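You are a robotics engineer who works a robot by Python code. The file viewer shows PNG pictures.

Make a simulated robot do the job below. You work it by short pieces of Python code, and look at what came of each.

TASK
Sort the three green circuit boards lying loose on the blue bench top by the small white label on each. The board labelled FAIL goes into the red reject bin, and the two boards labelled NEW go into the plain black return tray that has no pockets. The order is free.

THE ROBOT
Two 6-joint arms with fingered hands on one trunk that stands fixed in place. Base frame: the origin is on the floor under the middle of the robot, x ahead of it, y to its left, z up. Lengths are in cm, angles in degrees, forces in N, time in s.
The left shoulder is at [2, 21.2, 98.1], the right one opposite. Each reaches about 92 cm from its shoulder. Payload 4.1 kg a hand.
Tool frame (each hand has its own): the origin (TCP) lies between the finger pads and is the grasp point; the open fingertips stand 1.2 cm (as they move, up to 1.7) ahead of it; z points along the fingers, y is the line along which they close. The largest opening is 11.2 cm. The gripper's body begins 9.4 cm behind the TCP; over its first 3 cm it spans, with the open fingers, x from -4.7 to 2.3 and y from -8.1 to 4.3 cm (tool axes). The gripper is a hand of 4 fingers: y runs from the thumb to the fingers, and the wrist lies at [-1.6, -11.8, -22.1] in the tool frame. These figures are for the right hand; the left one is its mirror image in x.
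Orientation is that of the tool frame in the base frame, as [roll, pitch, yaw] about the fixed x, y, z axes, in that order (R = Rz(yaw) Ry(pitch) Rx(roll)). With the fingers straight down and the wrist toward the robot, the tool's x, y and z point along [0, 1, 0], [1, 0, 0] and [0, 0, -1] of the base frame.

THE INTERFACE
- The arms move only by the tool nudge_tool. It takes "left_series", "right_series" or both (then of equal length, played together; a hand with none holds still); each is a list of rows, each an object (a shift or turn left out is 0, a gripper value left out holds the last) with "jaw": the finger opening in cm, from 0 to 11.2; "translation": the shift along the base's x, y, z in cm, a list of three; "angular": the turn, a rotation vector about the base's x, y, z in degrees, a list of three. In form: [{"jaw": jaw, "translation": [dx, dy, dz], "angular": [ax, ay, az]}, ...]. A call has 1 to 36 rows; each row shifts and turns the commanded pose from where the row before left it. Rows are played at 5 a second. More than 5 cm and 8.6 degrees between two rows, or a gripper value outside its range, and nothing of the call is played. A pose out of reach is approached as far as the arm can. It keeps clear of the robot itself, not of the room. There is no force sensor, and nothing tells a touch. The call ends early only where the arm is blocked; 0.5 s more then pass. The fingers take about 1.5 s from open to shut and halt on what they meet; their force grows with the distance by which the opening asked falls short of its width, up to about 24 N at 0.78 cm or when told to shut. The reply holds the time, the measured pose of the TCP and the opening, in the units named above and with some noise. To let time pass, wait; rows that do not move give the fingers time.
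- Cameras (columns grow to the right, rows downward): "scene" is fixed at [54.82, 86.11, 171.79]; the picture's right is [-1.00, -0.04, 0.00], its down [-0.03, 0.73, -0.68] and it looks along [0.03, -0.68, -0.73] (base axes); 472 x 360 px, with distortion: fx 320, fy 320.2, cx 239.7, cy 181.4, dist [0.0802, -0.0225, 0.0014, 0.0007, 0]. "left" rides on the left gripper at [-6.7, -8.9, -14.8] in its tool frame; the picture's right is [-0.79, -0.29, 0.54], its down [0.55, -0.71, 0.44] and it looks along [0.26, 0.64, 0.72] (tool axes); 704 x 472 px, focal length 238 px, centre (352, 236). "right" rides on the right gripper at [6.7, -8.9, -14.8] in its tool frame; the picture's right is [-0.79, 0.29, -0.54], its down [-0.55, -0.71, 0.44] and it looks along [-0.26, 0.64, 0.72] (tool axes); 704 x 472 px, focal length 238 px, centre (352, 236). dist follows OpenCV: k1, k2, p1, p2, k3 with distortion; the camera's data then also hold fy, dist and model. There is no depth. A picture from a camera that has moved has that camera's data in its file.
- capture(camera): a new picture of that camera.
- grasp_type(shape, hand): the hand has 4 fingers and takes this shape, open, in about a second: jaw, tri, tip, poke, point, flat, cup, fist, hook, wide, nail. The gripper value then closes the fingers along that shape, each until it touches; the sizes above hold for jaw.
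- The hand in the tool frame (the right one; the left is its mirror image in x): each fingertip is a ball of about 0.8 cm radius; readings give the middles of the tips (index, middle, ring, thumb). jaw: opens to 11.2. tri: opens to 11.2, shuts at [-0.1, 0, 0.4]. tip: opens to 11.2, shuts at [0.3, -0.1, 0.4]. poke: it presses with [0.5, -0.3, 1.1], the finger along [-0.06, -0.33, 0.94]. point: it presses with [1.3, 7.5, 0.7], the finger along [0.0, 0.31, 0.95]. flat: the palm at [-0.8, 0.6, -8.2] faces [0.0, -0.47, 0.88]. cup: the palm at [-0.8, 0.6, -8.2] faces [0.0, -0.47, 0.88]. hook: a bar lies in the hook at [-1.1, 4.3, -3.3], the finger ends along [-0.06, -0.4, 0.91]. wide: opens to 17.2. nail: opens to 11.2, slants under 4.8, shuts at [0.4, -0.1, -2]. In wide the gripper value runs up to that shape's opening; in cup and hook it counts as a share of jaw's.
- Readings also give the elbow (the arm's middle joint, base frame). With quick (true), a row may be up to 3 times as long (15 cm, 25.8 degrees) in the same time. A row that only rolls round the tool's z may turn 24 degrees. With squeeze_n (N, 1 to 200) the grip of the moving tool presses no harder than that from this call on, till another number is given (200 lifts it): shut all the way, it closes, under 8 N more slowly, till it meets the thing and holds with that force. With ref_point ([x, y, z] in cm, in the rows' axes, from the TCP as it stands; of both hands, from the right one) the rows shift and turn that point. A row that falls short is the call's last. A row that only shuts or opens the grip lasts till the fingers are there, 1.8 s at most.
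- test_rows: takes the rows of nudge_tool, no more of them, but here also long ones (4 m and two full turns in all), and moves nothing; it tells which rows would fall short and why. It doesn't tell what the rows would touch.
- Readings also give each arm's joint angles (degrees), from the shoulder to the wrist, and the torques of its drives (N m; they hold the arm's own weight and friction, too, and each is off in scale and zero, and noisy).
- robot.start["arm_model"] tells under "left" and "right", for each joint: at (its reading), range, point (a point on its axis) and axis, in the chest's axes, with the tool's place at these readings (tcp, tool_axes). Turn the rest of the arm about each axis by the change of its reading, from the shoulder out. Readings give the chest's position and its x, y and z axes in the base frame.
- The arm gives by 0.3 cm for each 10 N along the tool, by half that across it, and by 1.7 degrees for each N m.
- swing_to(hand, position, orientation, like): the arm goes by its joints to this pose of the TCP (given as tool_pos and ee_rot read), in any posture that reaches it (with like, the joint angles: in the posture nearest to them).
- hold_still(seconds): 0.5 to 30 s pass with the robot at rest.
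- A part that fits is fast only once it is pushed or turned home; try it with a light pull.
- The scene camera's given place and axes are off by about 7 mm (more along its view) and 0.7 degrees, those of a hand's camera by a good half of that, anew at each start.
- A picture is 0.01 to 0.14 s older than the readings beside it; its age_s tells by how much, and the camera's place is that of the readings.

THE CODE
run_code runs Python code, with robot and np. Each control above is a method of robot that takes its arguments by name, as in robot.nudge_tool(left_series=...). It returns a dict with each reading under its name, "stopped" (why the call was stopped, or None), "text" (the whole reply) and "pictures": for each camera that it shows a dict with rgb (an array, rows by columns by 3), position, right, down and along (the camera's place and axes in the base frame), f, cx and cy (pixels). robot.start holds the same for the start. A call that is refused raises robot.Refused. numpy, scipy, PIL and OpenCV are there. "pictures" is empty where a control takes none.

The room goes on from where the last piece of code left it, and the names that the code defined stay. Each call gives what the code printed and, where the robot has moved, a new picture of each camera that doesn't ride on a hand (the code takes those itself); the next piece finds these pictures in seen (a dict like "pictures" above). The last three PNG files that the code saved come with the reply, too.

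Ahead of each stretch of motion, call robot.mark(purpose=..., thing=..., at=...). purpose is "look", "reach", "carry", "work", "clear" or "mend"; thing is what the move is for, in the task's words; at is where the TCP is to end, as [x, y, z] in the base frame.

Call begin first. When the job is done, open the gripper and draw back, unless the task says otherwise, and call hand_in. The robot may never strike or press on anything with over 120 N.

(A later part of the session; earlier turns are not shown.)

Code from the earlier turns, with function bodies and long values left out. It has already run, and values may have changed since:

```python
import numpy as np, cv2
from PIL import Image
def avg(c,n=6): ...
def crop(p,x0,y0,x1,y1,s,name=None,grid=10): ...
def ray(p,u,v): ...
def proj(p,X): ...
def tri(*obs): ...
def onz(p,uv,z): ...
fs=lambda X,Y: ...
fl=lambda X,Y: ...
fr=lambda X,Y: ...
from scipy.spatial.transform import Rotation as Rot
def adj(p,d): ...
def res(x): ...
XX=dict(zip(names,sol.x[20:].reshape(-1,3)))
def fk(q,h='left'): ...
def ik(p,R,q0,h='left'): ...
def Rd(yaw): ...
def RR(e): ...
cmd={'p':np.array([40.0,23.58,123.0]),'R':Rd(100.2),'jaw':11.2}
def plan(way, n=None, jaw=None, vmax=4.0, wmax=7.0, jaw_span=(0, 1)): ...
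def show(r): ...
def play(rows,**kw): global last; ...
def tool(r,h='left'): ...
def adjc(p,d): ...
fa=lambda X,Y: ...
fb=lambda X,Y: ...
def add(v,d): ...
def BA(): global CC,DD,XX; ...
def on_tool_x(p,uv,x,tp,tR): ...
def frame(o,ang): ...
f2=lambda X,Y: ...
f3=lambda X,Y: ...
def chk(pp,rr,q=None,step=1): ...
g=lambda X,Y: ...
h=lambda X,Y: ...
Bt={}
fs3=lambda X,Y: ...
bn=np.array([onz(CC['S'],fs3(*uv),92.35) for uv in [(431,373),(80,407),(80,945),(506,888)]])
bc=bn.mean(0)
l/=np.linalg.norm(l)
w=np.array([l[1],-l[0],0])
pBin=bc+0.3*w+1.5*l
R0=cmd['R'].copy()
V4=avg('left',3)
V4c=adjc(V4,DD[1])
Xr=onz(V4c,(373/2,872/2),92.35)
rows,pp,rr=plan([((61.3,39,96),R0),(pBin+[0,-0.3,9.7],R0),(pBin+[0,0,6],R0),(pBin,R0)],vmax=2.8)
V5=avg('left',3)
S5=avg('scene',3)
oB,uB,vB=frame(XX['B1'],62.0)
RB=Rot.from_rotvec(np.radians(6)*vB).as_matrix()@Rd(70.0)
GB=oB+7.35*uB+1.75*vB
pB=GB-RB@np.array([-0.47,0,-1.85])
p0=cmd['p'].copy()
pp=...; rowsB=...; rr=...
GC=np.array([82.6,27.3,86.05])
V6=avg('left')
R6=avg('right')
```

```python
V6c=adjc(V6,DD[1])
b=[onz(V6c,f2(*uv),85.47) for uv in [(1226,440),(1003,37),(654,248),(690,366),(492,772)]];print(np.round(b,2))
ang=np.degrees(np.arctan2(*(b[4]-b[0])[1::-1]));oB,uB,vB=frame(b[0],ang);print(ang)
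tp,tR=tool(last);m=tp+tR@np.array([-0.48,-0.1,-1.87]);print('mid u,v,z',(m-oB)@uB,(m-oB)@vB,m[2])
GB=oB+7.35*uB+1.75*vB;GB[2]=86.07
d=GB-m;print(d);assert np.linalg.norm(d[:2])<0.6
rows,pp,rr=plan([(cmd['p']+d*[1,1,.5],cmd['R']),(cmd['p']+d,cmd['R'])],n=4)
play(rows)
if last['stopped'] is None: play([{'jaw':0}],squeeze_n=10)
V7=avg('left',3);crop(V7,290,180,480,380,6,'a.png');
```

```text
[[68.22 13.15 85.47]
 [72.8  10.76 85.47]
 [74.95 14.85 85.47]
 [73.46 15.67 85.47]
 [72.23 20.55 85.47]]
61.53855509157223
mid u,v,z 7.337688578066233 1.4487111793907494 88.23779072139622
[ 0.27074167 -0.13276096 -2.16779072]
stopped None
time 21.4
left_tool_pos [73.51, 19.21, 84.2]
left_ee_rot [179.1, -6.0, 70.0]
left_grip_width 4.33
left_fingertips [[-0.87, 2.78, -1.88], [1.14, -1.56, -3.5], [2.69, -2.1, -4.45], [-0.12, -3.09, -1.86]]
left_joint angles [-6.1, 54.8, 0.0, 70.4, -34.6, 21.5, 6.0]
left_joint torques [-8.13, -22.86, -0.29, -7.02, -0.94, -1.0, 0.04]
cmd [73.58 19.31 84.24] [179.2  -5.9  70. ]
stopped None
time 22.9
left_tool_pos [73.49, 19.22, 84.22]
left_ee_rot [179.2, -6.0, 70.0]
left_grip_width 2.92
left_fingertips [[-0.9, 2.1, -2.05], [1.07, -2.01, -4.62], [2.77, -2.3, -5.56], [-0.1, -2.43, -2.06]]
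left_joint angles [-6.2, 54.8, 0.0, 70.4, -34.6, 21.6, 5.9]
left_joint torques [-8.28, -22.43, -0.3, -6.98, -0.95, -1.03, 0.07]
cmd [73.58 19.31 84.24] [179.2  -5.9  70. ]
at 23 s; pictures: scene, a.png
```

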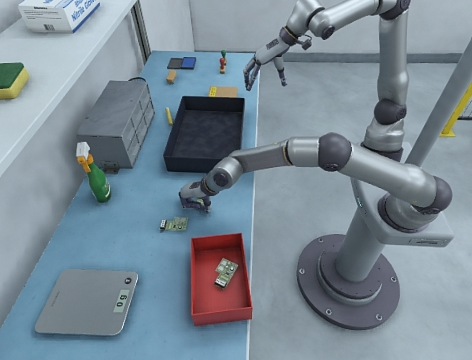

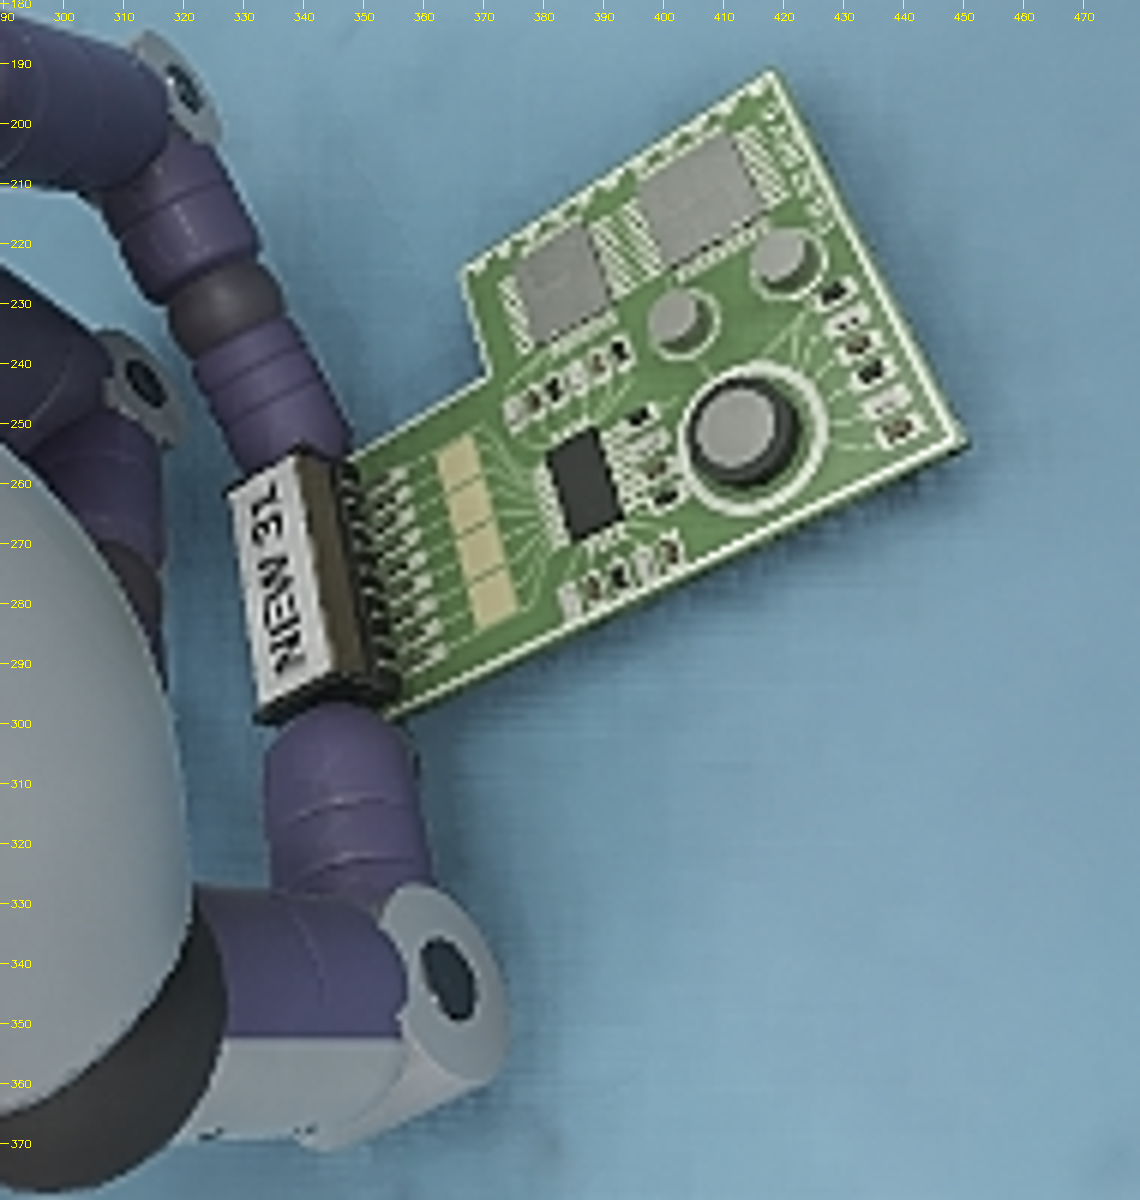

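```python
rng=np.random.default_rng(0)
def ikall(p,R,n=14):
    out=[]
    for i in range(n):
        s=[rng.uniform(-30,20),rng.uniform(50,90),0,rng.uniform(15,70),rng.uniform(-160,160),rng.uniform(-100,100),rng.uniform(-170,170)]
        q,e=ik(p,R,s)
        if e<0.05 and not any(np.abs(q-o).max()<2 for o in out): out.append(q)
    return out
GC=np.array([82.65,27.3,86.05])
for yaw,roll,pitch in [(185,35,0),(185,40,0),(178,35,0),(178,40,0),(172,30,0),(172,35,0),(185,45,0),(185,40,8),(180,35,8),(180,35,-8)]:
    R=Rot.from_euler('x',pitch,degrees=True).as_matrix()@Rot.from_euler('y',-roll,degrees=True).as_matrix()@Rd(yaw)
    print(yaw,roll,pitch,[q.round(0).tolist() for q in ikall(GC-R@np.array([-0.4,0,0.35]),R)])
GC2=np.array([82.65,27.3,86.5])
for yaw,pitch,roll in [(92,8,0),(92,10,0),(92,12,0),(92,15,0),(92,6,15),(92,6,-15),(92,8,25),(92,8,-25),(92,4,-30)]:
    R=Rot.from_euler('y',-pitch,degrees=True).as_matrix()@Rot.from_euler('x',roll,degrees=True).as_matrix()@Rd(yaw)
    print(yaw,pitch,roll,[q.round(0).tolist() for q in ikall(GC2-R@np.array([-0.4,0,0.35]),R)])
```

```text
185 35 0 []
185 40 0 [[-7.0, 72.0, 0.0, 48.0, -79.0, 59.0, 156.0], [-8.0, 92.0, 0.0, 2.0, -66.0, 68.0, 128.0]]
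178 35 0 [[-7.0, 73.0, 0.0, 45.0, -78.0, 59.0, 145.0]]
178 40 0 [[-6.0, 69.0, 0.0, 57.0, -88.0, 55.0, 159.0], [-4.0, 74.0, 0.0, 21.0, 111.0, -59.0, -56.0]]
172 30 0 [[-7.0, 75.0, 0.0, 39.0, -75.0, 60.0, 132.0]]
172 35 0 [[-4.0, 76.0, 0.0, 16.0, 113.0, -60.0, -68.0], [-6.0, 70.0, 0.0, 54.0, -86.0, 55.0, 148.0]]
185 45 0 [[-4.0, 74.0, 0.0, 24.0, 110.0, -59.0, -46.0]]
185 40 8 [[-8.0, 75.0, 0.0, 47.0, -86.0, 63.0, 157.0], [-9.0, 94.0, 0.0, 3.0, -75.0, 68.0, 130.0]]
180 35 8 [[-9.0, 90.0, 0.0, 10.0, -76.0, 68.0, 127.0], [-8.0, 77.0, 0.0, 40.0, -83.0, 64.0, 145.0]]
180 35 -8 [[-7.0, 73.0, 0.0, 40.0, -67.0, 57.0, 140.0]]
92 8 0 []
92 10 0 [[-1.0, 69.0, 0.0, 33.0, -30.0, 32.0, 13.0]]
92 12 0 [[-0.0, 65.0, 0.0, 44.0, -37.0, 24.0, 21.0]]
92 15 0 [[1.0, 61.0, 0.0, 57.0, -59.0, 14.0, 43.0]]
92 6 15 []
92 6 -15 []
92 8 25 [[-5.0, 71.0, 0.0, 42.0, -74.0, 40.0, 41.0]]
92 8 -25 []
92 4 -30 []
at 23 s; pictures: none, as the robot has not moved
```

```python
body=[((1.6,-11.8+0.6*s,-22.1+0.8*s),4.6 if s<8 else 3.6) for s in (0,3,6,9,12)]+[((x,y,z),1.9) for x in (-0.5,1.4,3.3) for y,z in ((2.4,-9.5),(-0.5,-10.8),(-3.5,-11.5))]+[((-7.1,-9.9,-15.9),2.8),((-4.5,-10.5,-18),2.0)]
fing=[((-1.1,6.5,-4.4),1.0),((1.2,3.2,-3.2),1.0),((3.4,3.0,-3.9),1.0),((3.0,0.5,-3.9),0.8),((0.3,-5.3,-2.3),1.15),((0.3,-5.0,-6.3),1.5),((0,-3.9,-9),2.2),((2.8,-2.3,-4.6),.8),((-0.9,2.5,-1.9),.8),((0,-2.6,-1.9),.8)]
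brd=[(tuple(Bt[k]),0.3) for k in ['A1','A2','A3']]+[((0.7,-1.7,-1.2),.3),((0.3,1.8,-1.2),.3)]
rp,rR=tool(robot.start,'right')
RH=[(rp+rR@np.array(s),r) for s,r in [((1.2,6.3,.4),.8),((-1.1,6.4,.4),.8),((-3.4,6.4,0),.8),((0,-6.4,.2),.9),((1.2,6.8,-4),1.),((-3.4,6.8,-4),1.),((0,-5.5,-5),1.5),((6.9,-9.5,-15.5),3)]+[((-s[0],s[1],s[2]),r) for s,r in body]]
def wall(c,r,x0,x1,y0,y1,top):
    dx=max(x0-c[0],c[0]-x1);dy=max(y0-c[1],c[1]-y1)
    dh=np.hypot(max(dx,0),max(dy,0)) if max(dx,dy)>0 else max(0,-max(dx,dy)-0.4)
    return np.hypot(dh,max(0,c[2]-top))-r
def clear(pp,rr,S_,q=None):
    q=np.array(last['left_joint angles'] if q is None else q)
    for p_,r_ in zip(pp,rr):
        R=r_.as_matrix();q1,e=ik(p_,R,q);dq=np.abs(q1-q).max();q=q1;js=fk(q)[2]
        a6=js[5];ax=(js[5]-js[4]);
        cs=[(p_+R@np.array(s),r) for s,r in S_]
        # forearm, offset from the wrist along joint 6
        J=fk(q)[2];f5=fk(q+np.array([0,0,0,0,0,1e-1,0]))[1]@fk(q)[1].T;a=Rot.from_matrix(f5).as_rotvec();a/=np.linalg.norm(a)
        e5=J[5]-6.25*a;cs+=[(e5+(J[4]-e5)*t,5.0) for t in (0,.33,.66,1)]
        t_=min(wall(c,r,59.2,86.4,-37,2.6,93) for c,r in cs);h_=min(np.linalg.norm(c-c2)-r-r2 for c,r in cs for c2,r2 in RH)
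        b_=min(wall(np.r_[(c-bc)@w,(c-bc)@l,c[2]],r,-7.4,7.4,-10.9,10.9,92.4) for c,r in cs)
        print(p_.round(1),q.round(0),'e',round(e,2),'dq',round(dq),'tray',round(t_,1),'bin',round(b_,1),'right',round(h_,1),'low',round(min(c[2]-r for c,r in cs),1))
    return q
p0=cmd['p'].copy();R0=cmd['R'].copy()
RT=Rot.from_euler('z',-20,degrees=True).as_matrix()@R0
pT=np.array([68.6,-6.0,84.6])
Rm=Rot.from_euler('z',-10,degrees=True).as_matrix()@R0
rowsT,pp,rr=plan([(p0+[0,0,3],R0),(p0+[-0.3,-2.5,9.5],R0),((71,6,95),Rm),(pT+[0.3,2.3,9.3],RT),(pT+[0,0.3,5],RT),(pT,RT)],vmax=3.0)
qT=clear(pp,rr,body+fing+brd);print(len(rowsT))
```

```text
[73.6 19.3 84.2] [ -6.  55.   0.  70. -34.  22.   6.] e 0.0 dq 1 tray 7.8 bin 11.2 right 24.6 low 85.2
[73.6 19.3 84.4] [ -6.  55.   0.  70. -34.  22.   5.] e 0.0 dq 0 tray 7.8 bin 11.3 right 24.6 low 85.3
[73.6 19.3 85. ] [ -7.  55.   0.  69. -33.  23.   4.] e 0.0 dq 1 tray 7.8 bin 11.6 right 24.4 low 86.0
[73.6 19.3 86.4] [ -7.  54.   0.  68. -31.  25.   3.] e 0.0 dq 2 tray 7.8 bin 12.1 right 24.1 low 87.4
[73.6 19.2 88.6] [ -8.  53.   0.  65. -29.  29.   0.] e 0.0 dq 3 tray 7.7 bin 13.1 right 23.6 low 89.6
[73.5 18.3 91.6] [-10.  52.   0.  62. -27.  33.  -0.] e 0.0 dq 4 tray 6.8 bin 14.1 right 22.5 low 92.5
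[73.3 17.  93.6] [-12.  51.   0.  60. -27.  36.   0.] e 0.0 dq 3 tray 5.8 bin 15.7 right 21.0 low 94.6
[73.  15.2 94.2] [-13.  51.   0.  60. -26.  37.  -1.] e 0.0 dq 2 tray 4.4 bin 17.3 right 19.6 low 95.1
[72.5 12.6 94.6] [-15.  51.   0.  60. -25.  37.  -2.] e 0.0 dq 2 tray 2.9 bin 19.6 right 17.5 low 95.5
[71.8  9.6 94.9] [-18.  52.   0.  61. -25.  37.  -2.] e 0.0 dq 2 tray 3.0 bin 22.3 right 15.1 low 95.8
[71.1  6.7 95. ] [-20.  52.   0.  61. -24.  37.  -2.] e 0.0 dq 2 tray 3.0 bin 24.9 right 12.7 low 95.9
[70.5  3.9 95. ] [-22.  53.   0.  61. -23.  37.  -3.] e 0.0 dq 2 tray 2.9 bin 27.3 right 10.5 low 95.9
[69.9  0.9 94.7] [-24.  54.   0.  60. -22.  37.  -4.] e 0.0 dq 2 tray 2.7 bin 29.9 right 8.1 low 95.7
[69.3 -1.8 94.4] [-26.  56.   0.  59. -21.  37.  -6.] e 0.0 dq 2 tray 2.5 bin 31.9 right 6.0 low 95.3
[68.9 -3.8 93.9] [-27.  57.   0.  57. -19.  38.  -8.] e 0.0 dq 2 tray 2.8 bin 33.1 right 4.5 low 94.8
[68.7 -5.2 91.6] [-28.  59.   0.  60. -22.  34.  -5.] e 0.0 dq 4 tray 1.8 bin 33.2 right 3.6 low 92.6
[68.6 -5.8 88.9] [-27.  60.   0.  63. -24.  30.  -2.] e 0.0 dq 4 tray 1.7 bin 32.5 right 3.3 low 89.8
[68.6 -5.9 86.8] [-27.  61.   0.  65. -26.  27.  -0.] e 0.0 dq 3 tray 1.7 bin 31.8 right 4.0 low 87.8
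[68.6 -6.  85.4] [-26.  62.   0.  66. -28.  24.   1.] e 0.0 dq 2 tray 1.7 bin 31.2 right 4.8 low 86.4
[68.6 -6.  84.8] [-26.  62.   0.  67. -29.  23.   2.] e 0.0 dq 1 tray 1.7 bin 30.9 right 5.2 low 85.7
[68.6 -6.  84.6] [-26.  63.   0.  67. -29.  23.   2.] e 0.0 dq 0 tray 1.7 bin 30.9 right 5.3 low 85.5
20
at 23 s; pictures: none, as the robot has not moved
```

```python
t=robot.test_rows(left_series=rowsT);print(t['text'])
assert 'every row is in reach' in t['text']
robot.mark(purpose='carry',thing='circuit board labelled NEW to the black return tray',at=pT.tolist())
play(rowsT)
V8=avg('left',3);Image.fromarray(V8['rgb']).resize((1408,944),Image.BICUBIC).save('a.png')
R8=avg('right',3);crop(R8,150,100,420,370,4,'b.png',20);
```

```text
every row is in reach
left fingertips at the last pose, as now bent (base frame): [[69.4, -8.2, 86.5], [67.4, -4.2, 89.2], [68.1, -2.9, 90.2], [66.5, -4.7, 86.5]]
stopped None
time 27.1
left_tool_pos [68.57, -6.05, 84.86]
left_ee_rot [178.9, -5.9, 50.1]
left_grip_width 2.8
left_fingertips [[-0.9, 2.05, -1.93], [1.09, -1.96, -5.47], [2.77, -2.39, -6.27], [-0.1, -2.43, -2.06]]
left_joint angles [-26.0, 62.3, 0.0, 67.3, -29.1, 23.0, 2.5]
left_joint torques [-6.97, -21.98, -0.26, -6.17, -0.8, -0.66, 0.01]
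cmd [68.6 -6.  84.6] [179.2  -5.9  50. ]
at 27 s; pictures: scene, a.png, b.png
```

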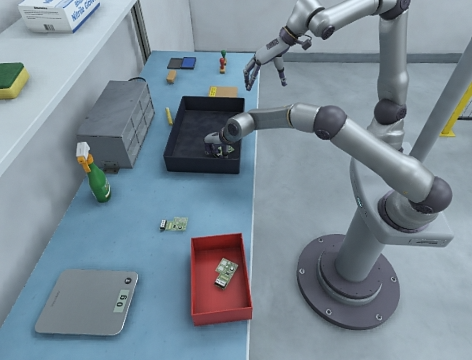

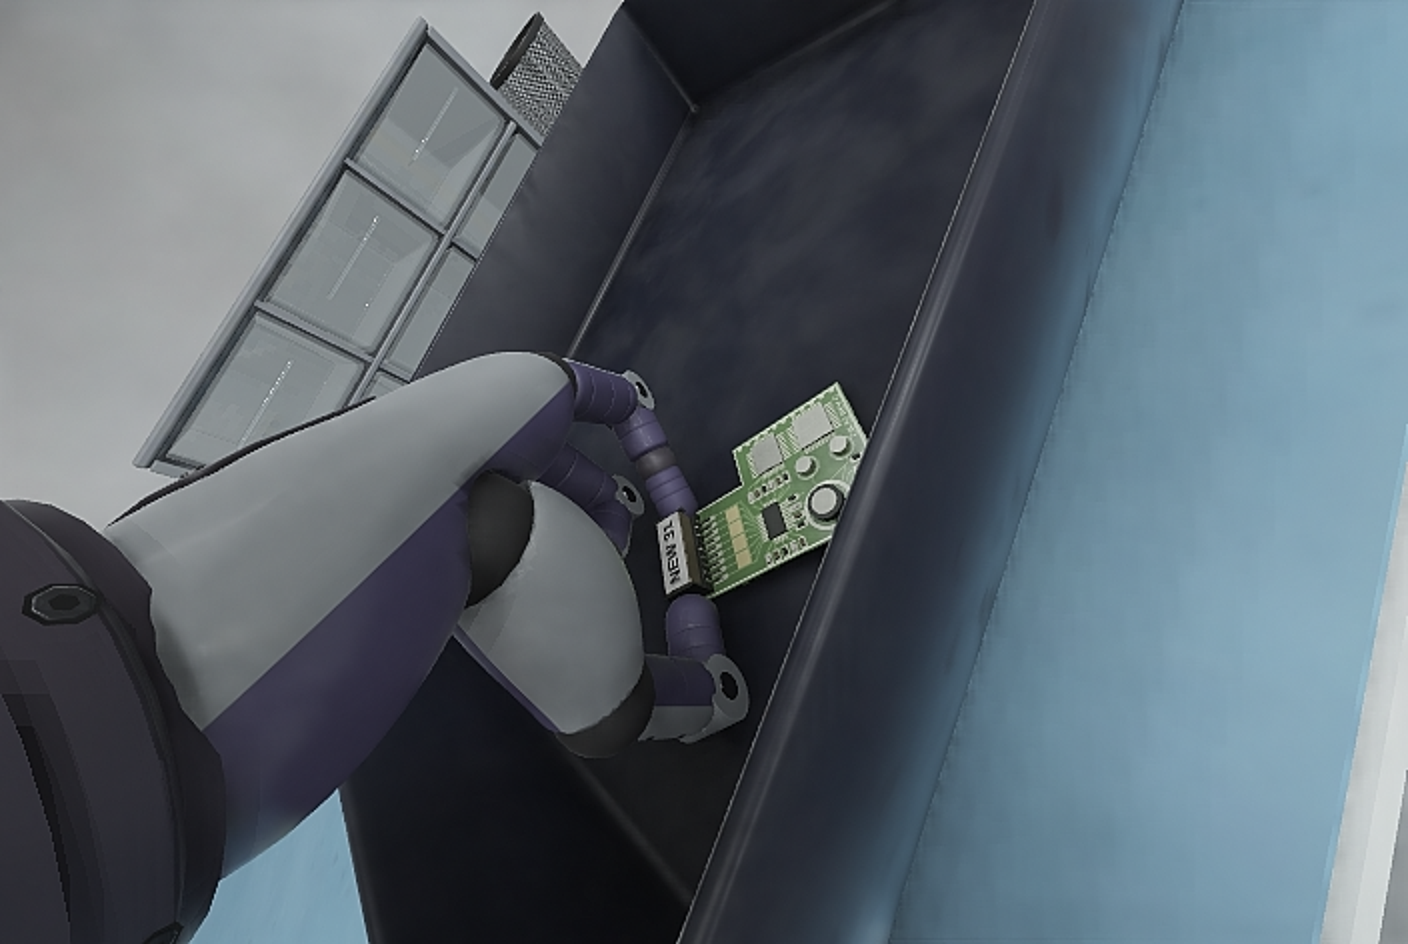

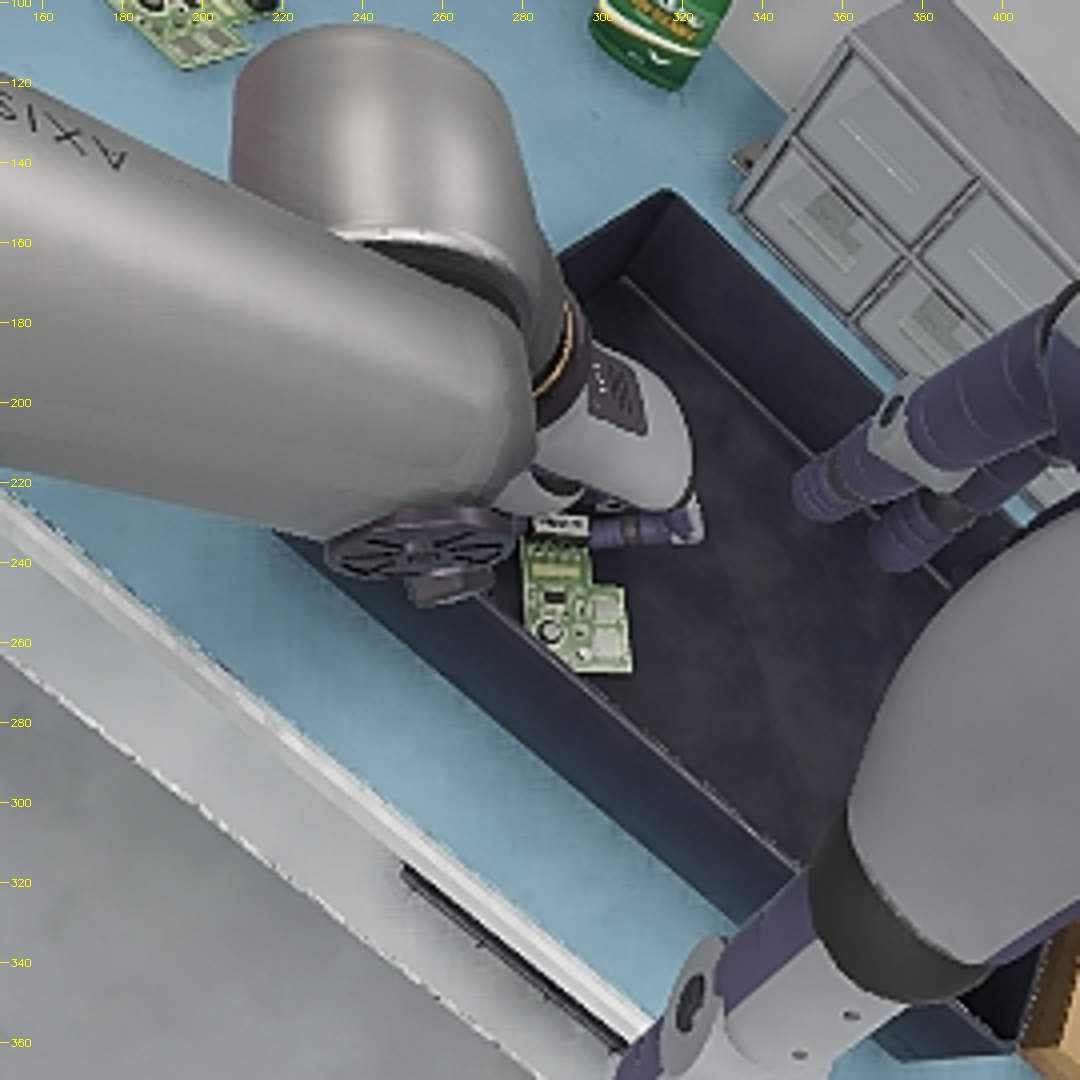

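```python
robot.mark(purpose='clear',thing='circuit board labelled NEW',at=[70,0,95])
play([{'translation':[0,0,0.35]},{'jaw':4.4}])
assert last['left_grip_width']>4.0
p0=cmd['p'].copy();R0=cmd['R'].copy()
def RC(yaw,roll): return Rot.from_rotvec(np.radians(roll)*Rd(yaw)[:,1]).as_matrix()@Rd(yaw)
for sg in (1,-1): print(sg,RC(178,sg*35)[:,2])
sg=1 if RC(178,35)[0,2]>0 else -1
rowsU,pp,rr=plan([(p0+[0,0.3,4.5],R0),(p0+[0.4,2.6,9.2],R0),((71,5,97),RC(72,sg*0)),((73.5,13,97.5),RC(100,sg*8))],vmax=3.6)
qU=clear(pp,rr,body+fing);print(len(rowsU))
```

```text
stopped None
time 28.8
left_tool_pos [68.57, -6.01, 84.84]
left_ee_rot [179.0, -5.9, 50.1]
left_grip_width 4.4
left_fingertips [[-0.89, 2.92, -1.91], [1.06, -1.66, -3.61], [2.68, -2.16, -4.58], [0.01, -3.01, -1.81]]
left_joint angles [-26.1, 62.3, 0.0, 67.1, -28.8, 23.4, 2.2]
left_joint torques [-7.98, -23.41, -0.28, -7.33, -0.88, -0.97, 0.03]
cmd [68.6  -6.   84.95] [179.2  -5.9  50. ]
1 [-0.57322703  0.02001753 -0.81915204]
-1 [ 0.57322703 -0.02001753 -0.81915204]
[68.6 -6.  84.9] [-26.  62.   0.  67. -29.  24.   2.] e 0.0 dq 0 tray 3.0 bin 31.0 right 5.1 low 86.0
[68.6 -6.  85.2] [-26.  62.   0.  66. -28.  24.   2.] e 0.0 dq 0 tray 3.2 bin 31.1 right 4.9 low 86.3
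[68.6 -6.  86.4] [-27.  61.   0.  65. -27.  26.   0.] e 0.0 dq 2 tray 3.4 bin 31.6 right 4.2 low 87.5
[68.6 -5.8 88.8] [-27.  60.   0.  63. -24.  30.  -2.] e 0.0 dq 4 tray 3.3 bin 32.5 right 3.4 low 89.8
[68.7 -4.9 92. ] [-28.  58.   0.  59. -21.  34.  -6.] e 0.0 dq 5 tray 2.7 bin 33.1 right 3.9 low 93.0
[69.  -3.2 94.3] [-27.  57.   0.  57. -19.  38.  -8.] e 0.0 dq 4 tray 2.9 bin 32.8 right 5.0 low 95.4
[69.5 -1.  95.5] [-26.  55.   0.  57. -22.  39.  -1.] e 0.0 dq 7 tray 3.6 bin 31.9 right 6.4 low 96.5
[70.1  1.5 96.3] [-24.  54.   0.  57. -24.  40.   5.] e 0.0 dq 6 tray 4.4 bin 30.1 right 7.8 low 97.4
[70.7  3.9 96.9] [-23.  53.   0.  57. -26.  42.  11.] e 0.0 dq 6 tray 5.0 bin 28.4 right 9.5 low 97.9
[71.3  6.  97.1] [-21.  53.   0.  58. -29.  42.  17.] e 0.0 dq 6 tray 5.5 bin 26.9 right 11.0 low 98.2
[71.8  7.8 97.3] [-20.  52.   0.  59. -32.  41.  24.] e 0.0 dq 7 tray 6.6 bin 25.3 right 12.3 low 98.3
[72.3  9.6 97.4] [-19.  51.   0.  60. -34.  41.  31.] e 0.0 dq 7 tray 8.0 bin 23.8 right 13.7 low 98.5
[72.9 11.2 97.5] [-18.  51.   0.  60. -37.  41.  38.] e 0.0 dq 7 tray 9.5 bin 22.0 right 15.0 low 98.5
[73.3 12.4 97.5] [-17.  51.   0.  60. -39.  42.  43.] e 0.0 dq 5 tray 10.6 bin 20.7 right 16.0 low 98.6
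[73.5 12.9 97.5] [-17.  51.   0.  60. -40.  42.  46.] e 0.0 dq 2 tray 10.9 bin 20.1 right 16.5 low 98.6
[73.5 13.  97.5] [-17.  51.   0.  60. -40.  42.  46.] e 0.0 dq 1 tray 11.0 bin 20.0 right 16.5 low 98.6
15
at 29 s; pictures: scene
```

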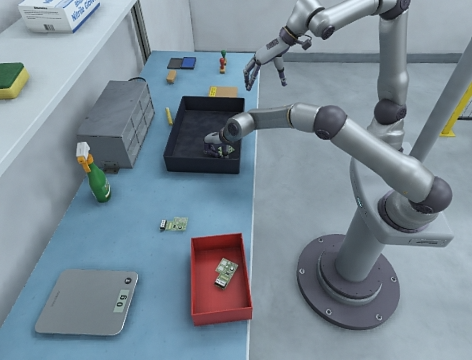

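```python
fingT=[((-1.1,4.6,-3.5),1.0),((1.2,3.2,-3.2),1.0),((3.4,3.0,-3.9),1.0),((3.0,0.5,-3.9),0.8),((0.3,-4.6,-2),1.15),((0.3,-5.0,-6.3),1.5),((0,-3.9,-9),2.2),((2.8,-2.3,-4.6),.8),((-0.7,3,0.4),.8),((0,-3,0.3),.8)]
RCg=RC(178,-35);pC=GC-RCg@np.array([-0.4,0,0.35]);print(pC)
save=dict(cmd);cmd['p']=pp[-1].copy();cmd['R']=rr[-1].as_matrix();cmd['jaw']=11.2
rowsV,pp2,rr2=plan([((77.5,22,94.5),RC(143,-24)),(pC+[-0.8,0,4.2],RCg)],jaw=4.6,jaw_span=(0,0.8),wmax=7.6)
qV=clear(pp2,rr2,body+fingT,qU);cmd.update(save)
print(max(np.linalg.norm(r['angular']) for r in rowsV),len(rowsV))
print(ik(pC,RCg,qV))
```

```text
[82.12190932 27.31844133 86.10727264]
[73.5 13.  97.5] [-17.  51.   0.  60. -40.  42.  46.] e 0.0 dq 0 tray 9.9 bin 20.0 right 16.5 low 96.4
[73.5 13.1 97.5] [-17.  51.   0.  60. -40.  42.  47.] e 0.0 dq 1 tray 10.0 bin 19.9 right 16.6 low 96.4
[73.7 13.6 97.4] [-16.  50.   0.  61. -42.  41.  50.] e 0.0 dq 3 tray 10.3 bin 19.2 right 17.0 low 96.3
[74.1 14.6 97.2] [-15.  50.   0.  64. -46.  40.  58.] e 0.0 dq 7 tray 11.0 bin 18.0 right 17.8 low 96.0
[74.6 16.  96.8] [-14.  49.   0.  66. -51.  38.  68.] e 0.0 dq 10 tray 11.9 bin 16.4 right 18.8 low 95.7
[75.2 17.4 96.4] [-13.  49.   0.  68. -56.  38.  78.] e 0.0 dq 11 tray 12.8 bin 14.7 right 19.8 low 95.2
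[75.8 18.7 95.9] [-12.  49.   0.  70. -61.  38.  88.] e 0.0 dq 10 tray 13.7 bin 13.2 right 20.7 low 94.8
[76.4 20.  95.4] [-11.  50.   0.  70. -65.  39.  98.] e 0.0 dq 9 tray 14.4 bin 11.7 right 21.4 low 94.3
[77.1 21.2 94.9] [-10.  51.   0.  70. -68.  40. 106.] e 0.0 dq 8 tray 15.1 bin 10.4 right 21.9 low 93.8
[77.7 22.4 94.3] [ -9.  52.   0.  69. -70.  42. 114.] e 0.0 dq 8 tray 15.7 bin 9.3 right 22.2 low 93.2
[78.4 23.5 93.7] [ -9.  54.   0.  68. -74.  44. 123.] e 0.0 dq 9 tray 14.9 bin 8.3 right 22.3 low 92.6
[79.1 24.5 92.9] [ -9.  56.   0.  66. -77.  48. 130.] e 0.0 dq 7 tray 13.7 bin 7.5 right 22.3 low 91.8
[79.8 25.5 92.1] [ -9.  59.   0.  63. -77.  51. 136.] e 0.0 dq 6 tray 12.3 bin 6.8 right 22.2 low 91.0
[80.5 26.4 91.3] [ -8.  62.   0.  58. -77.  55. 140.] e 0.0 dq 5 tray 11.0 bin 6.3 right 22.2 low 90.2
[81.  27.  90.7] [ -9.  65.   0.  52. -76.  58. 142.] e 0.0 dq 5 tray 10.0 bin 5.7 right 22.2 low 89.6
[81.3 27.3 90.4] [ -9.  67.   0.  49. -76.  59. 143.] e 0.0 dq 3 tray 9.4 bin 5.5 right 22.3 low 89.3
[81.3 27.3 90.3] [ -9.  68.   0.  48. -76.  60. 143.] e 0.0 dq 1 tray 9.3 bin 5.5 right 22.2 low 89.3
6.820747731978304 16
(array([ -7.0612777 ,  72.50549397,   0.        ,  45.58063049,
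       -77.31224048,  57.99336642, 144.53741749]), np.float64(5.873134412995796e-14))
at 29 s; pictures: none, as the robot has not moved
```

```python
t=robot.test_rows(left_series=rowsU+rowsV);print(t['text'])
assert 'every row is in reach' in t['text']
robot.mark(purpose='reach',thing='far circuit board labelled NEW',at=pC.round(1).tolist())
play(rowsU);assert last['stopped'] is None
r=robot.grasp_type(shape='tip',hand='left');show(r);cmd['jaw']=11.2
play(rowsV)
V9=avg('left');V9['tcp']=last;Image.fromarray(V9['rgb']).resize((1408,944),Image.BICUBIC).save('a.png')
R9=avg('right');crop(R9,130,20,290,180,7,'b.png');
S9=avg('scene');crop(S9,140,150,240,250,11,'c.png');
```

```text
every row is in reach
left fingertips at the last pose, as now bent (base frame): [[81.0, 30.2, 92.3], [78.3, 25.8, 92.6], [76.4, 25.4, 92.5], [80.2, 24.3, 91.8]]
stopped None
time 32.3
left_tool_pos [73.45, 13.06, 97.34]
left_ee_rot [179.8, 7.9, 99.7]
left_grip_width 4.39
left_fingertips [[-0.89, 2.92, -1.91], [1.15, -1.61, -3.5], [2.72, -2.23, -4.45], [0.01, -3.01, -1.81]]
left_joint angles [-16.5, 50.6, 0.0, 60.7, -40.2, 41.5, 46.2]
left_joint torques [-7.87, -22.3, -0.26, -7.94, -1.11, -0.85, -0.03]
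cmd [73.5 13.  97.5] [180.   8. 100.]
stopped None
time 33.2
left_tool_pos [73.45, 13.05, 97.35]
left_ee_rot [179.8, 7.9, 99.7]
left_grip_width 10.4
left_fingertips [[-1.1, 5.94, 0.4], [1.15, -1.61, -3.5], [2.72, -2.23, -4.45], [-0.11, -6.3, 0.4]]
left_joint angles [-16.5, 50.6, 0.0, 60.6, -40.2, 41.6, 46.1]
left_joint torques [-8.15, -21.91, -0.23, -7.67, -1.2, -0.86, 0.0]
stopped None
time 36.8
left_tool_pos [81.21, 27.31, 90.4]
left_ee_rot [-179.9, 34.6, 178.3]
left_grip_width 4.65
left_fingertips [[-0.91, 3.01, 0.37], [1.06, -1.47, -3.52], [2.72, -2.23, -4.45], [-0.05, -3.22, 0.32]]
left_joint angles [-8.6, 67.8, 0.0, 47.9, -75.1, 60.1, 142.1]
left_joint torques [-8.88, -24.66, -0.27, -7.7, -1.67, 0.11, -0.03]
cmd [81.32 27.32 90.31] [180.  35. 178.]
at 37 s; pictures: scene, a.png, b.png, c.png
```

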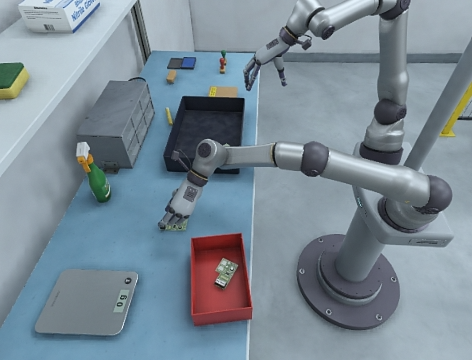

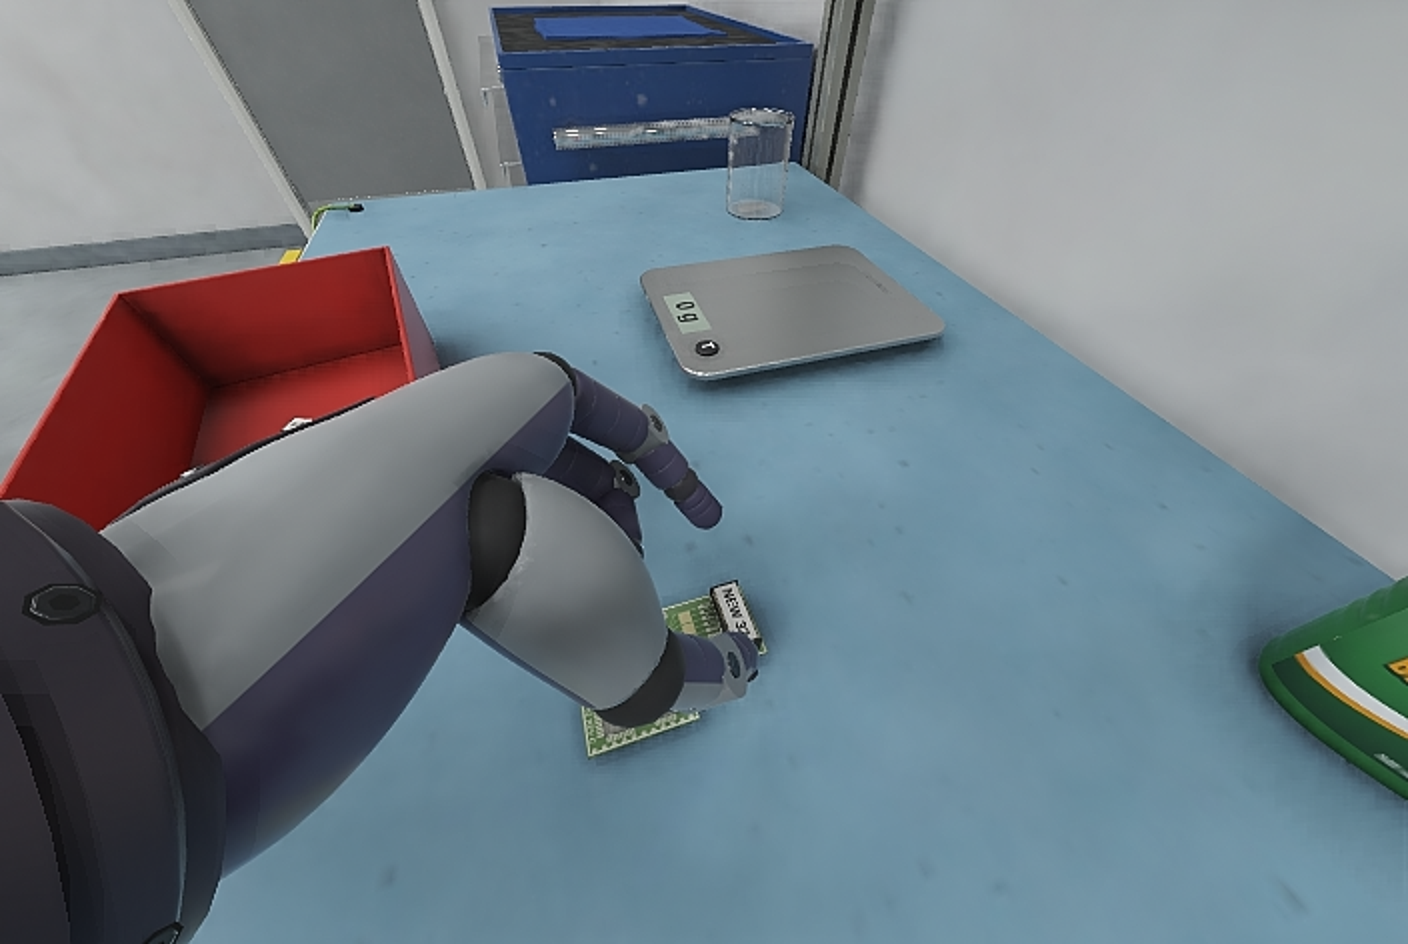

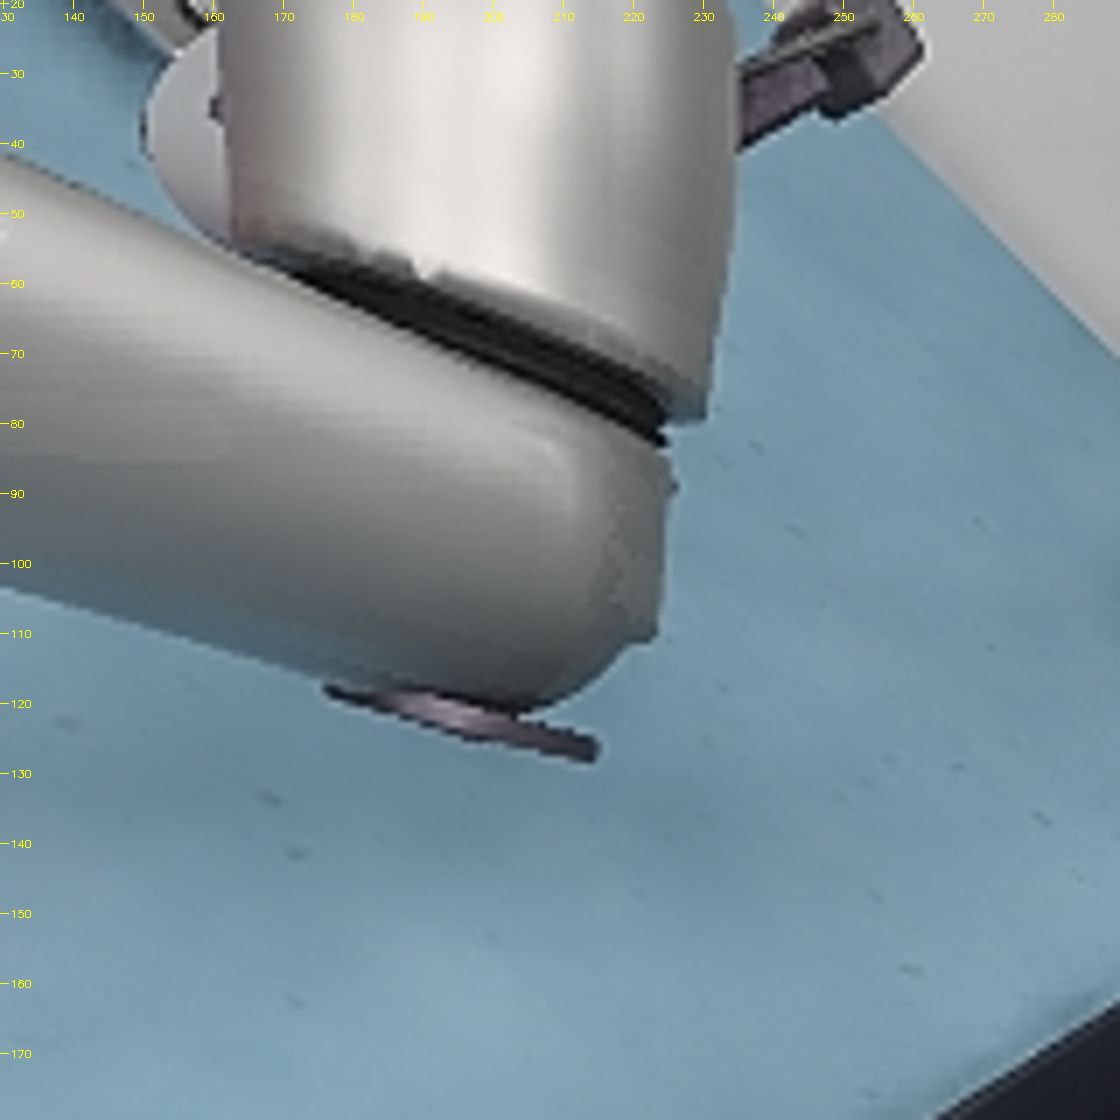

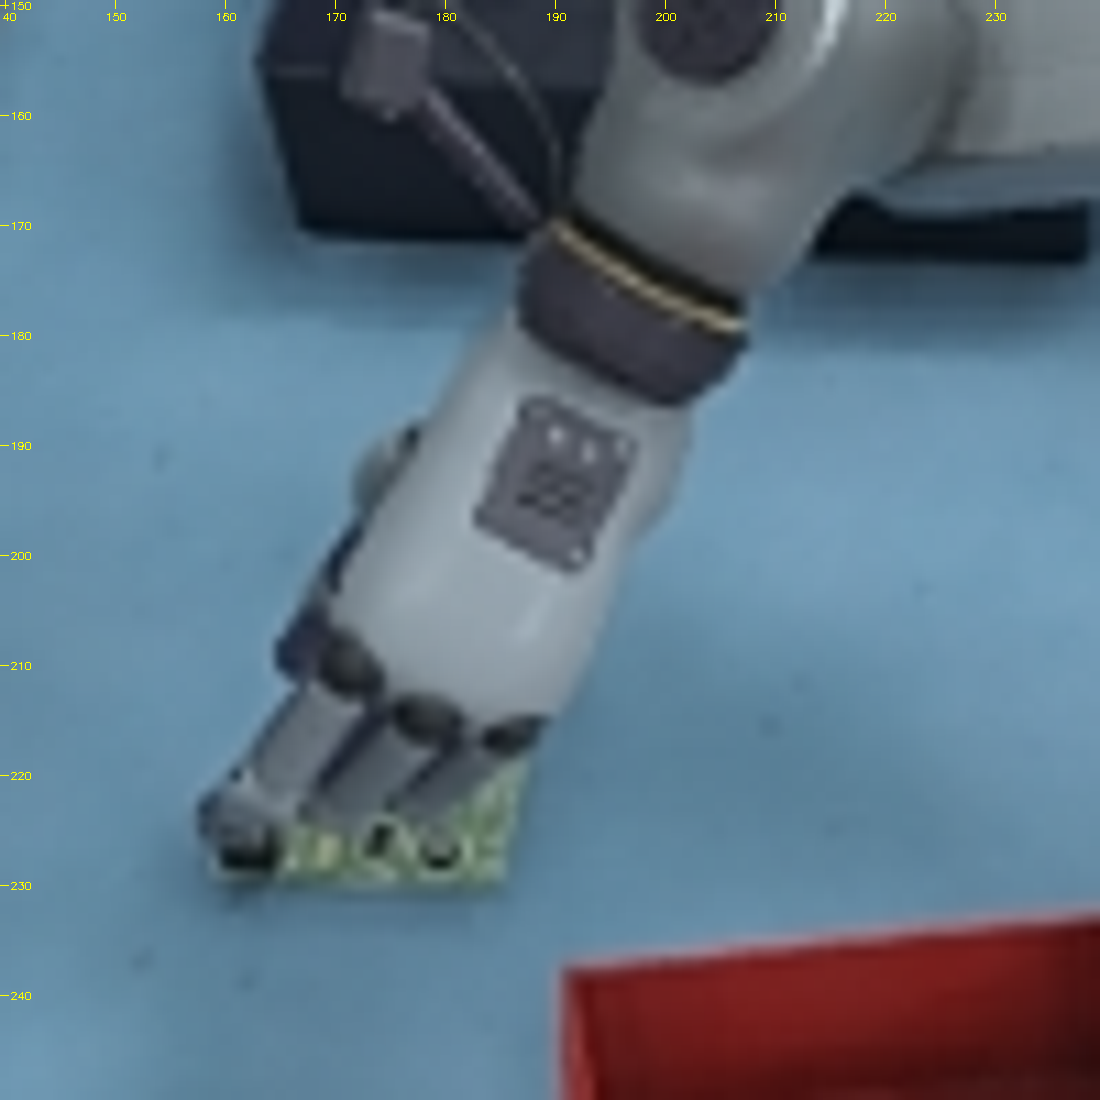

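```python
crop(V9,280,230,400,390,8,'a.png')
V9c=adjc(V9,DD[1]);tp,tR=tool(last)
ft=np.array(last['left_fingertips']);print([(tp+tR@f).round(2) for f in ft],[proj(V9c,tp+tR@f).round(1) for f in ft])
for n in ['C1','C2','C3','Cl']: print(n,XX[n].round(2),((proj(V9c,XX[n])-[280,230])*8).round())
```

```text
[array([82.26, 30.29, 90.61]), array([78.3 , 25.93, 92.7 ]), array([76.38, 25.23, 92.52]), array([81.33, 24.08, 90.17])] [array([352.9, 254.5]), array([316.2, 301.3]), array([288. , 322.1]), array([368.8, 329.2])]
C1 [75.25 29.04 85.47] [ 30. 705.]
C2 [75.3  23.83 85.47] [ 109. 1199.]
C3 [79.84 23.83 85.47] [ 553. 1039.]
Cl [82.69 27.41 86.48] [695. 601.]
at 37 s; pictures: a.png
```

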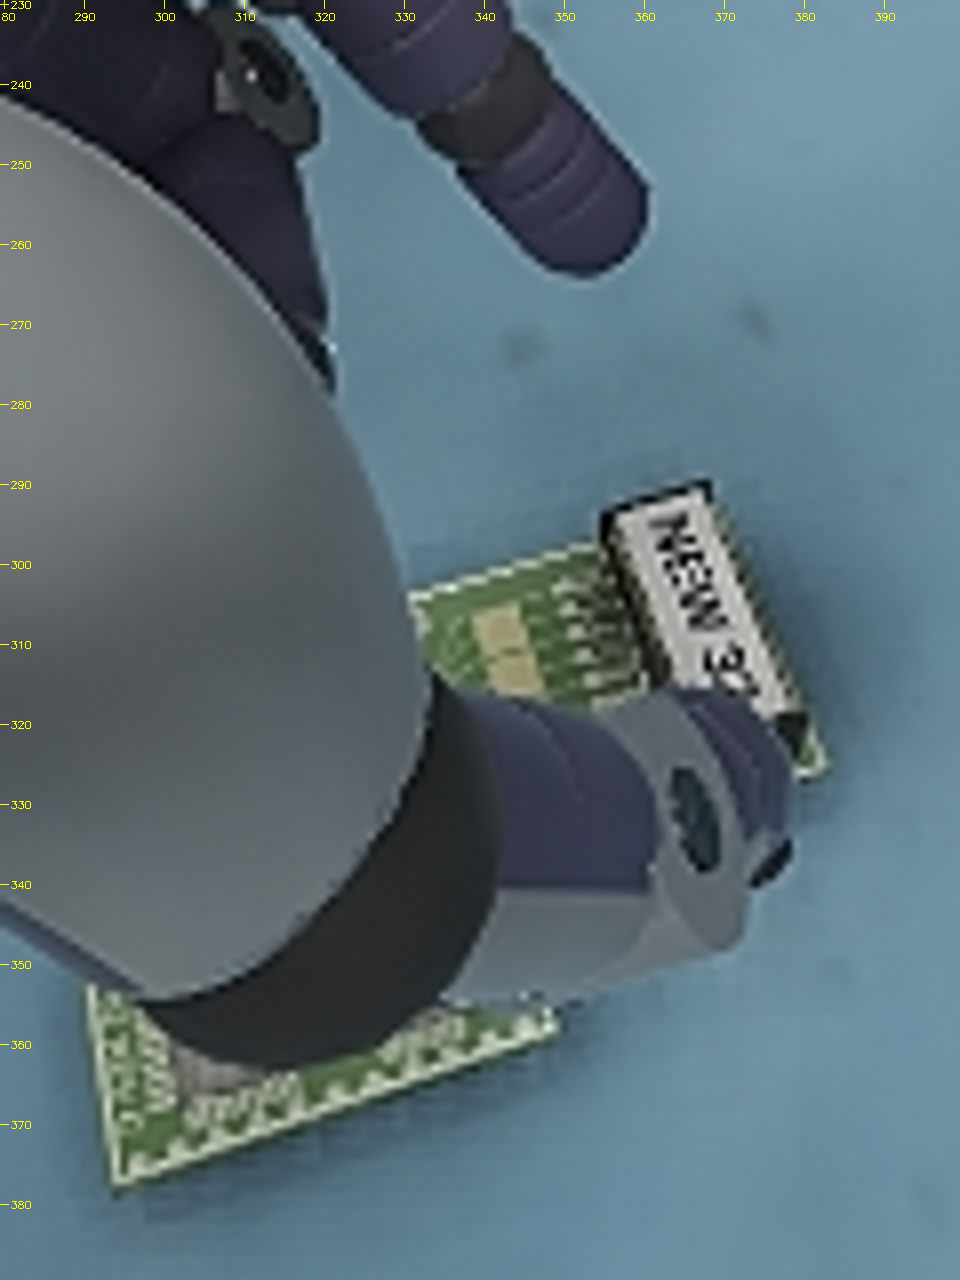

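```python
k=lambda X,Y:(280+X/8,230+Y/8)
cb=[onz(V9c,k(*uv),85.47) for uv in [(114,1188),(560,1030),(830,772),(410,597)]];print(np.round(cb,2))
ct=[onz(V9c,k(*uv),86.55) for uv in [(603,512),(708,480),(806,712)]];print(np.round(ct,2))
GC=(ct[0]+ct[2])/2;GC[2]=86.08;print(GC)
ic,tc=np.array([-0.8,2.25,0.37]),np.array([-0.08,-2.35,0.32])
Rg=Rot.from_euler('x',-4.5,degrees=True).as_matrix()@RC(182,-37)
print('pinch line',Rg@(ic-tc),'ring',Rg@(np.array([3.1,0.5,-3.6])-(ic+tc)/2),'mid',Rg@(np.array([1.2,2,-3.0])-(ic+tc)/2))
pC=GC-Rg@((ic+tc)/2)
rows,pp,rr=plan([(pC+[-0.1,0,1.8],Rg),(pC,Rg)],vmax=1.3)
clear(pp,rr,body+fingT);print(robot.test_rows(left_series=rows)['text'])
```

```text
[[75.37 23.91 85.47]
 [79.93 23.89 85.47]
 [83.64 25.46 85.47]
 [79.72 28.96 85.47]]
[[82.05 28.76 86.55]
 [83.38 28.77 86.55]
 [83.37 25.8  86.55]]
[82.71100016 27.27606954 86.08      ]
pinch line [0.44420202 4.6349429  0.02981352] ring [-5.21735619  0.44704963  0.98816297] mid [-3.39235328  2.05898899  1.52762188]
[81.3 27.3 90.3] [ -9.  68.   0.  48. -76.  60. 143.] e 0.0 dq 1 tray 9.3 bin 5.5 right 22.2 low 89.3
[81.4 27.3 90. ] [ -8.  68.   0.  47. -75.  60. 143.] e 0.0 dq 1 tray 9.2 bin 5.3 right 22.3 low 89.0
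[81.8 27.3 89.2] [ -8.  70.   0.  44. -74.  60. 143.] e 0.0 dq 3 tray 8.7 bin 5.0 right 22.4 low 88.2
[82.  27.3 88.2] [ -8.  72.   0.  42. -72.  60. 144.] e 0.0 dq 2 tray 8.2 bin 4.8 right 22.6 low 87.3
[82.1 27.3 87.3] [ -8.  73.   0.  41. -72.  60. 145.] e 0.0 dq 1 tray 7.7 bin 4.7 right 22.9 low 86.4
[82.1 27.3 86.4] [ -7.  73.   0.  42. -73.  59. 146.] e 0.0 dq 1 tray 7.3 bin 4.7 right 23.3 low 85.5
[82.2 27.3 86.1] [ -7.  73.   0.  42. -73.  59. 146.] e 0.0 dq 0 tray 7.2 bin 4.7 right 23.4 low 85.2
every row is in reach
left fingertips at the last pose, as now bent (base frame): [[83.0, 30.3, 86.0], [79.2, 25.9, 88.3], [77.3, 25.1, 88.2], [82.4, 24.1, 86.0]]
at 37 s; pictures: scene
```

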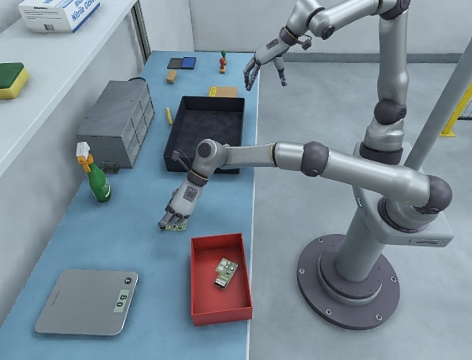

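```python
play(rows)
tp,tR=tool(last);ft=np.array(last['left_fingertips']);T=[tp+tR@f for f in ft];print(np.round(T,2))
m=(T[0]+T[3])/2;print('mid err',(m-GC).round(2))
V10=avg('left',3);crop(V10,280,210,400,370,7,'a.png')
if last['stopped'] is None and np.linalg.norm(m-GC)<0.3:
    play([{'jaw':0}],squeeze_n=12)
    V11=avg('left',3);crop(V11,280,210,400,370,7,'b.png')
    S11=avg('scene');crop(S11,140,180,220,250,12,'c.png');
```

```text
stopped None
time 38.5
left_tool_pos [82.09, 27.29, 86.19]
left_ee_rot [-174.3, 36.7, -174.6]
left_grip_width 4.65
left_fingertips [[-0.91, 3.01, 0.37], [1.06, -1.47, -3.52], [2.72, -2.23, -4.45], [-0.05, -3.22, 0.32]]
left_joint angles [-7.2, 73.4, 0.0, 42.3, -73.0, 58.8, 146.3]
left_joint torques [-9.53, -25.06, -0.23, -7.5, -1.53, 0.05, -0.07]
cmd [82.15 27.31 86.09] [-174.4   36.7 -174.6]
[[82.93 30.34 86.2 ]
 [79.18 25.9  88.48]
 [77.32 25.05 88.29]
 [82.43 24.07 86.22]]
mid err [-0.03 -0.07  0.13]
stopped None
time 40.2
left_tool_pos [82.07, 27.3, 86.23]
left_ee_rot [-174.2, 36.7, -174.5]
left_grip_width 2.72
left_fingertips [[-0.85, 2.12, 0.46], [1.09, -1.91, -4.4], [2.71, -2.4, -5.51], [0.06, -2.22, 0.3]]
left_joint angles [-7.2, 73.3, 0.0, 42.3, -73.0, 58.8, 146.3]
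left_joint torques [-9.03, -24.65, -0.34, -6.36, -1.42, -0.1, -0.05]
cmd [82.15 27.31 86.09] [-174.4   36.7 -174.6]
at 40 s; pictures: scene, a.png, b.png, c.png
```

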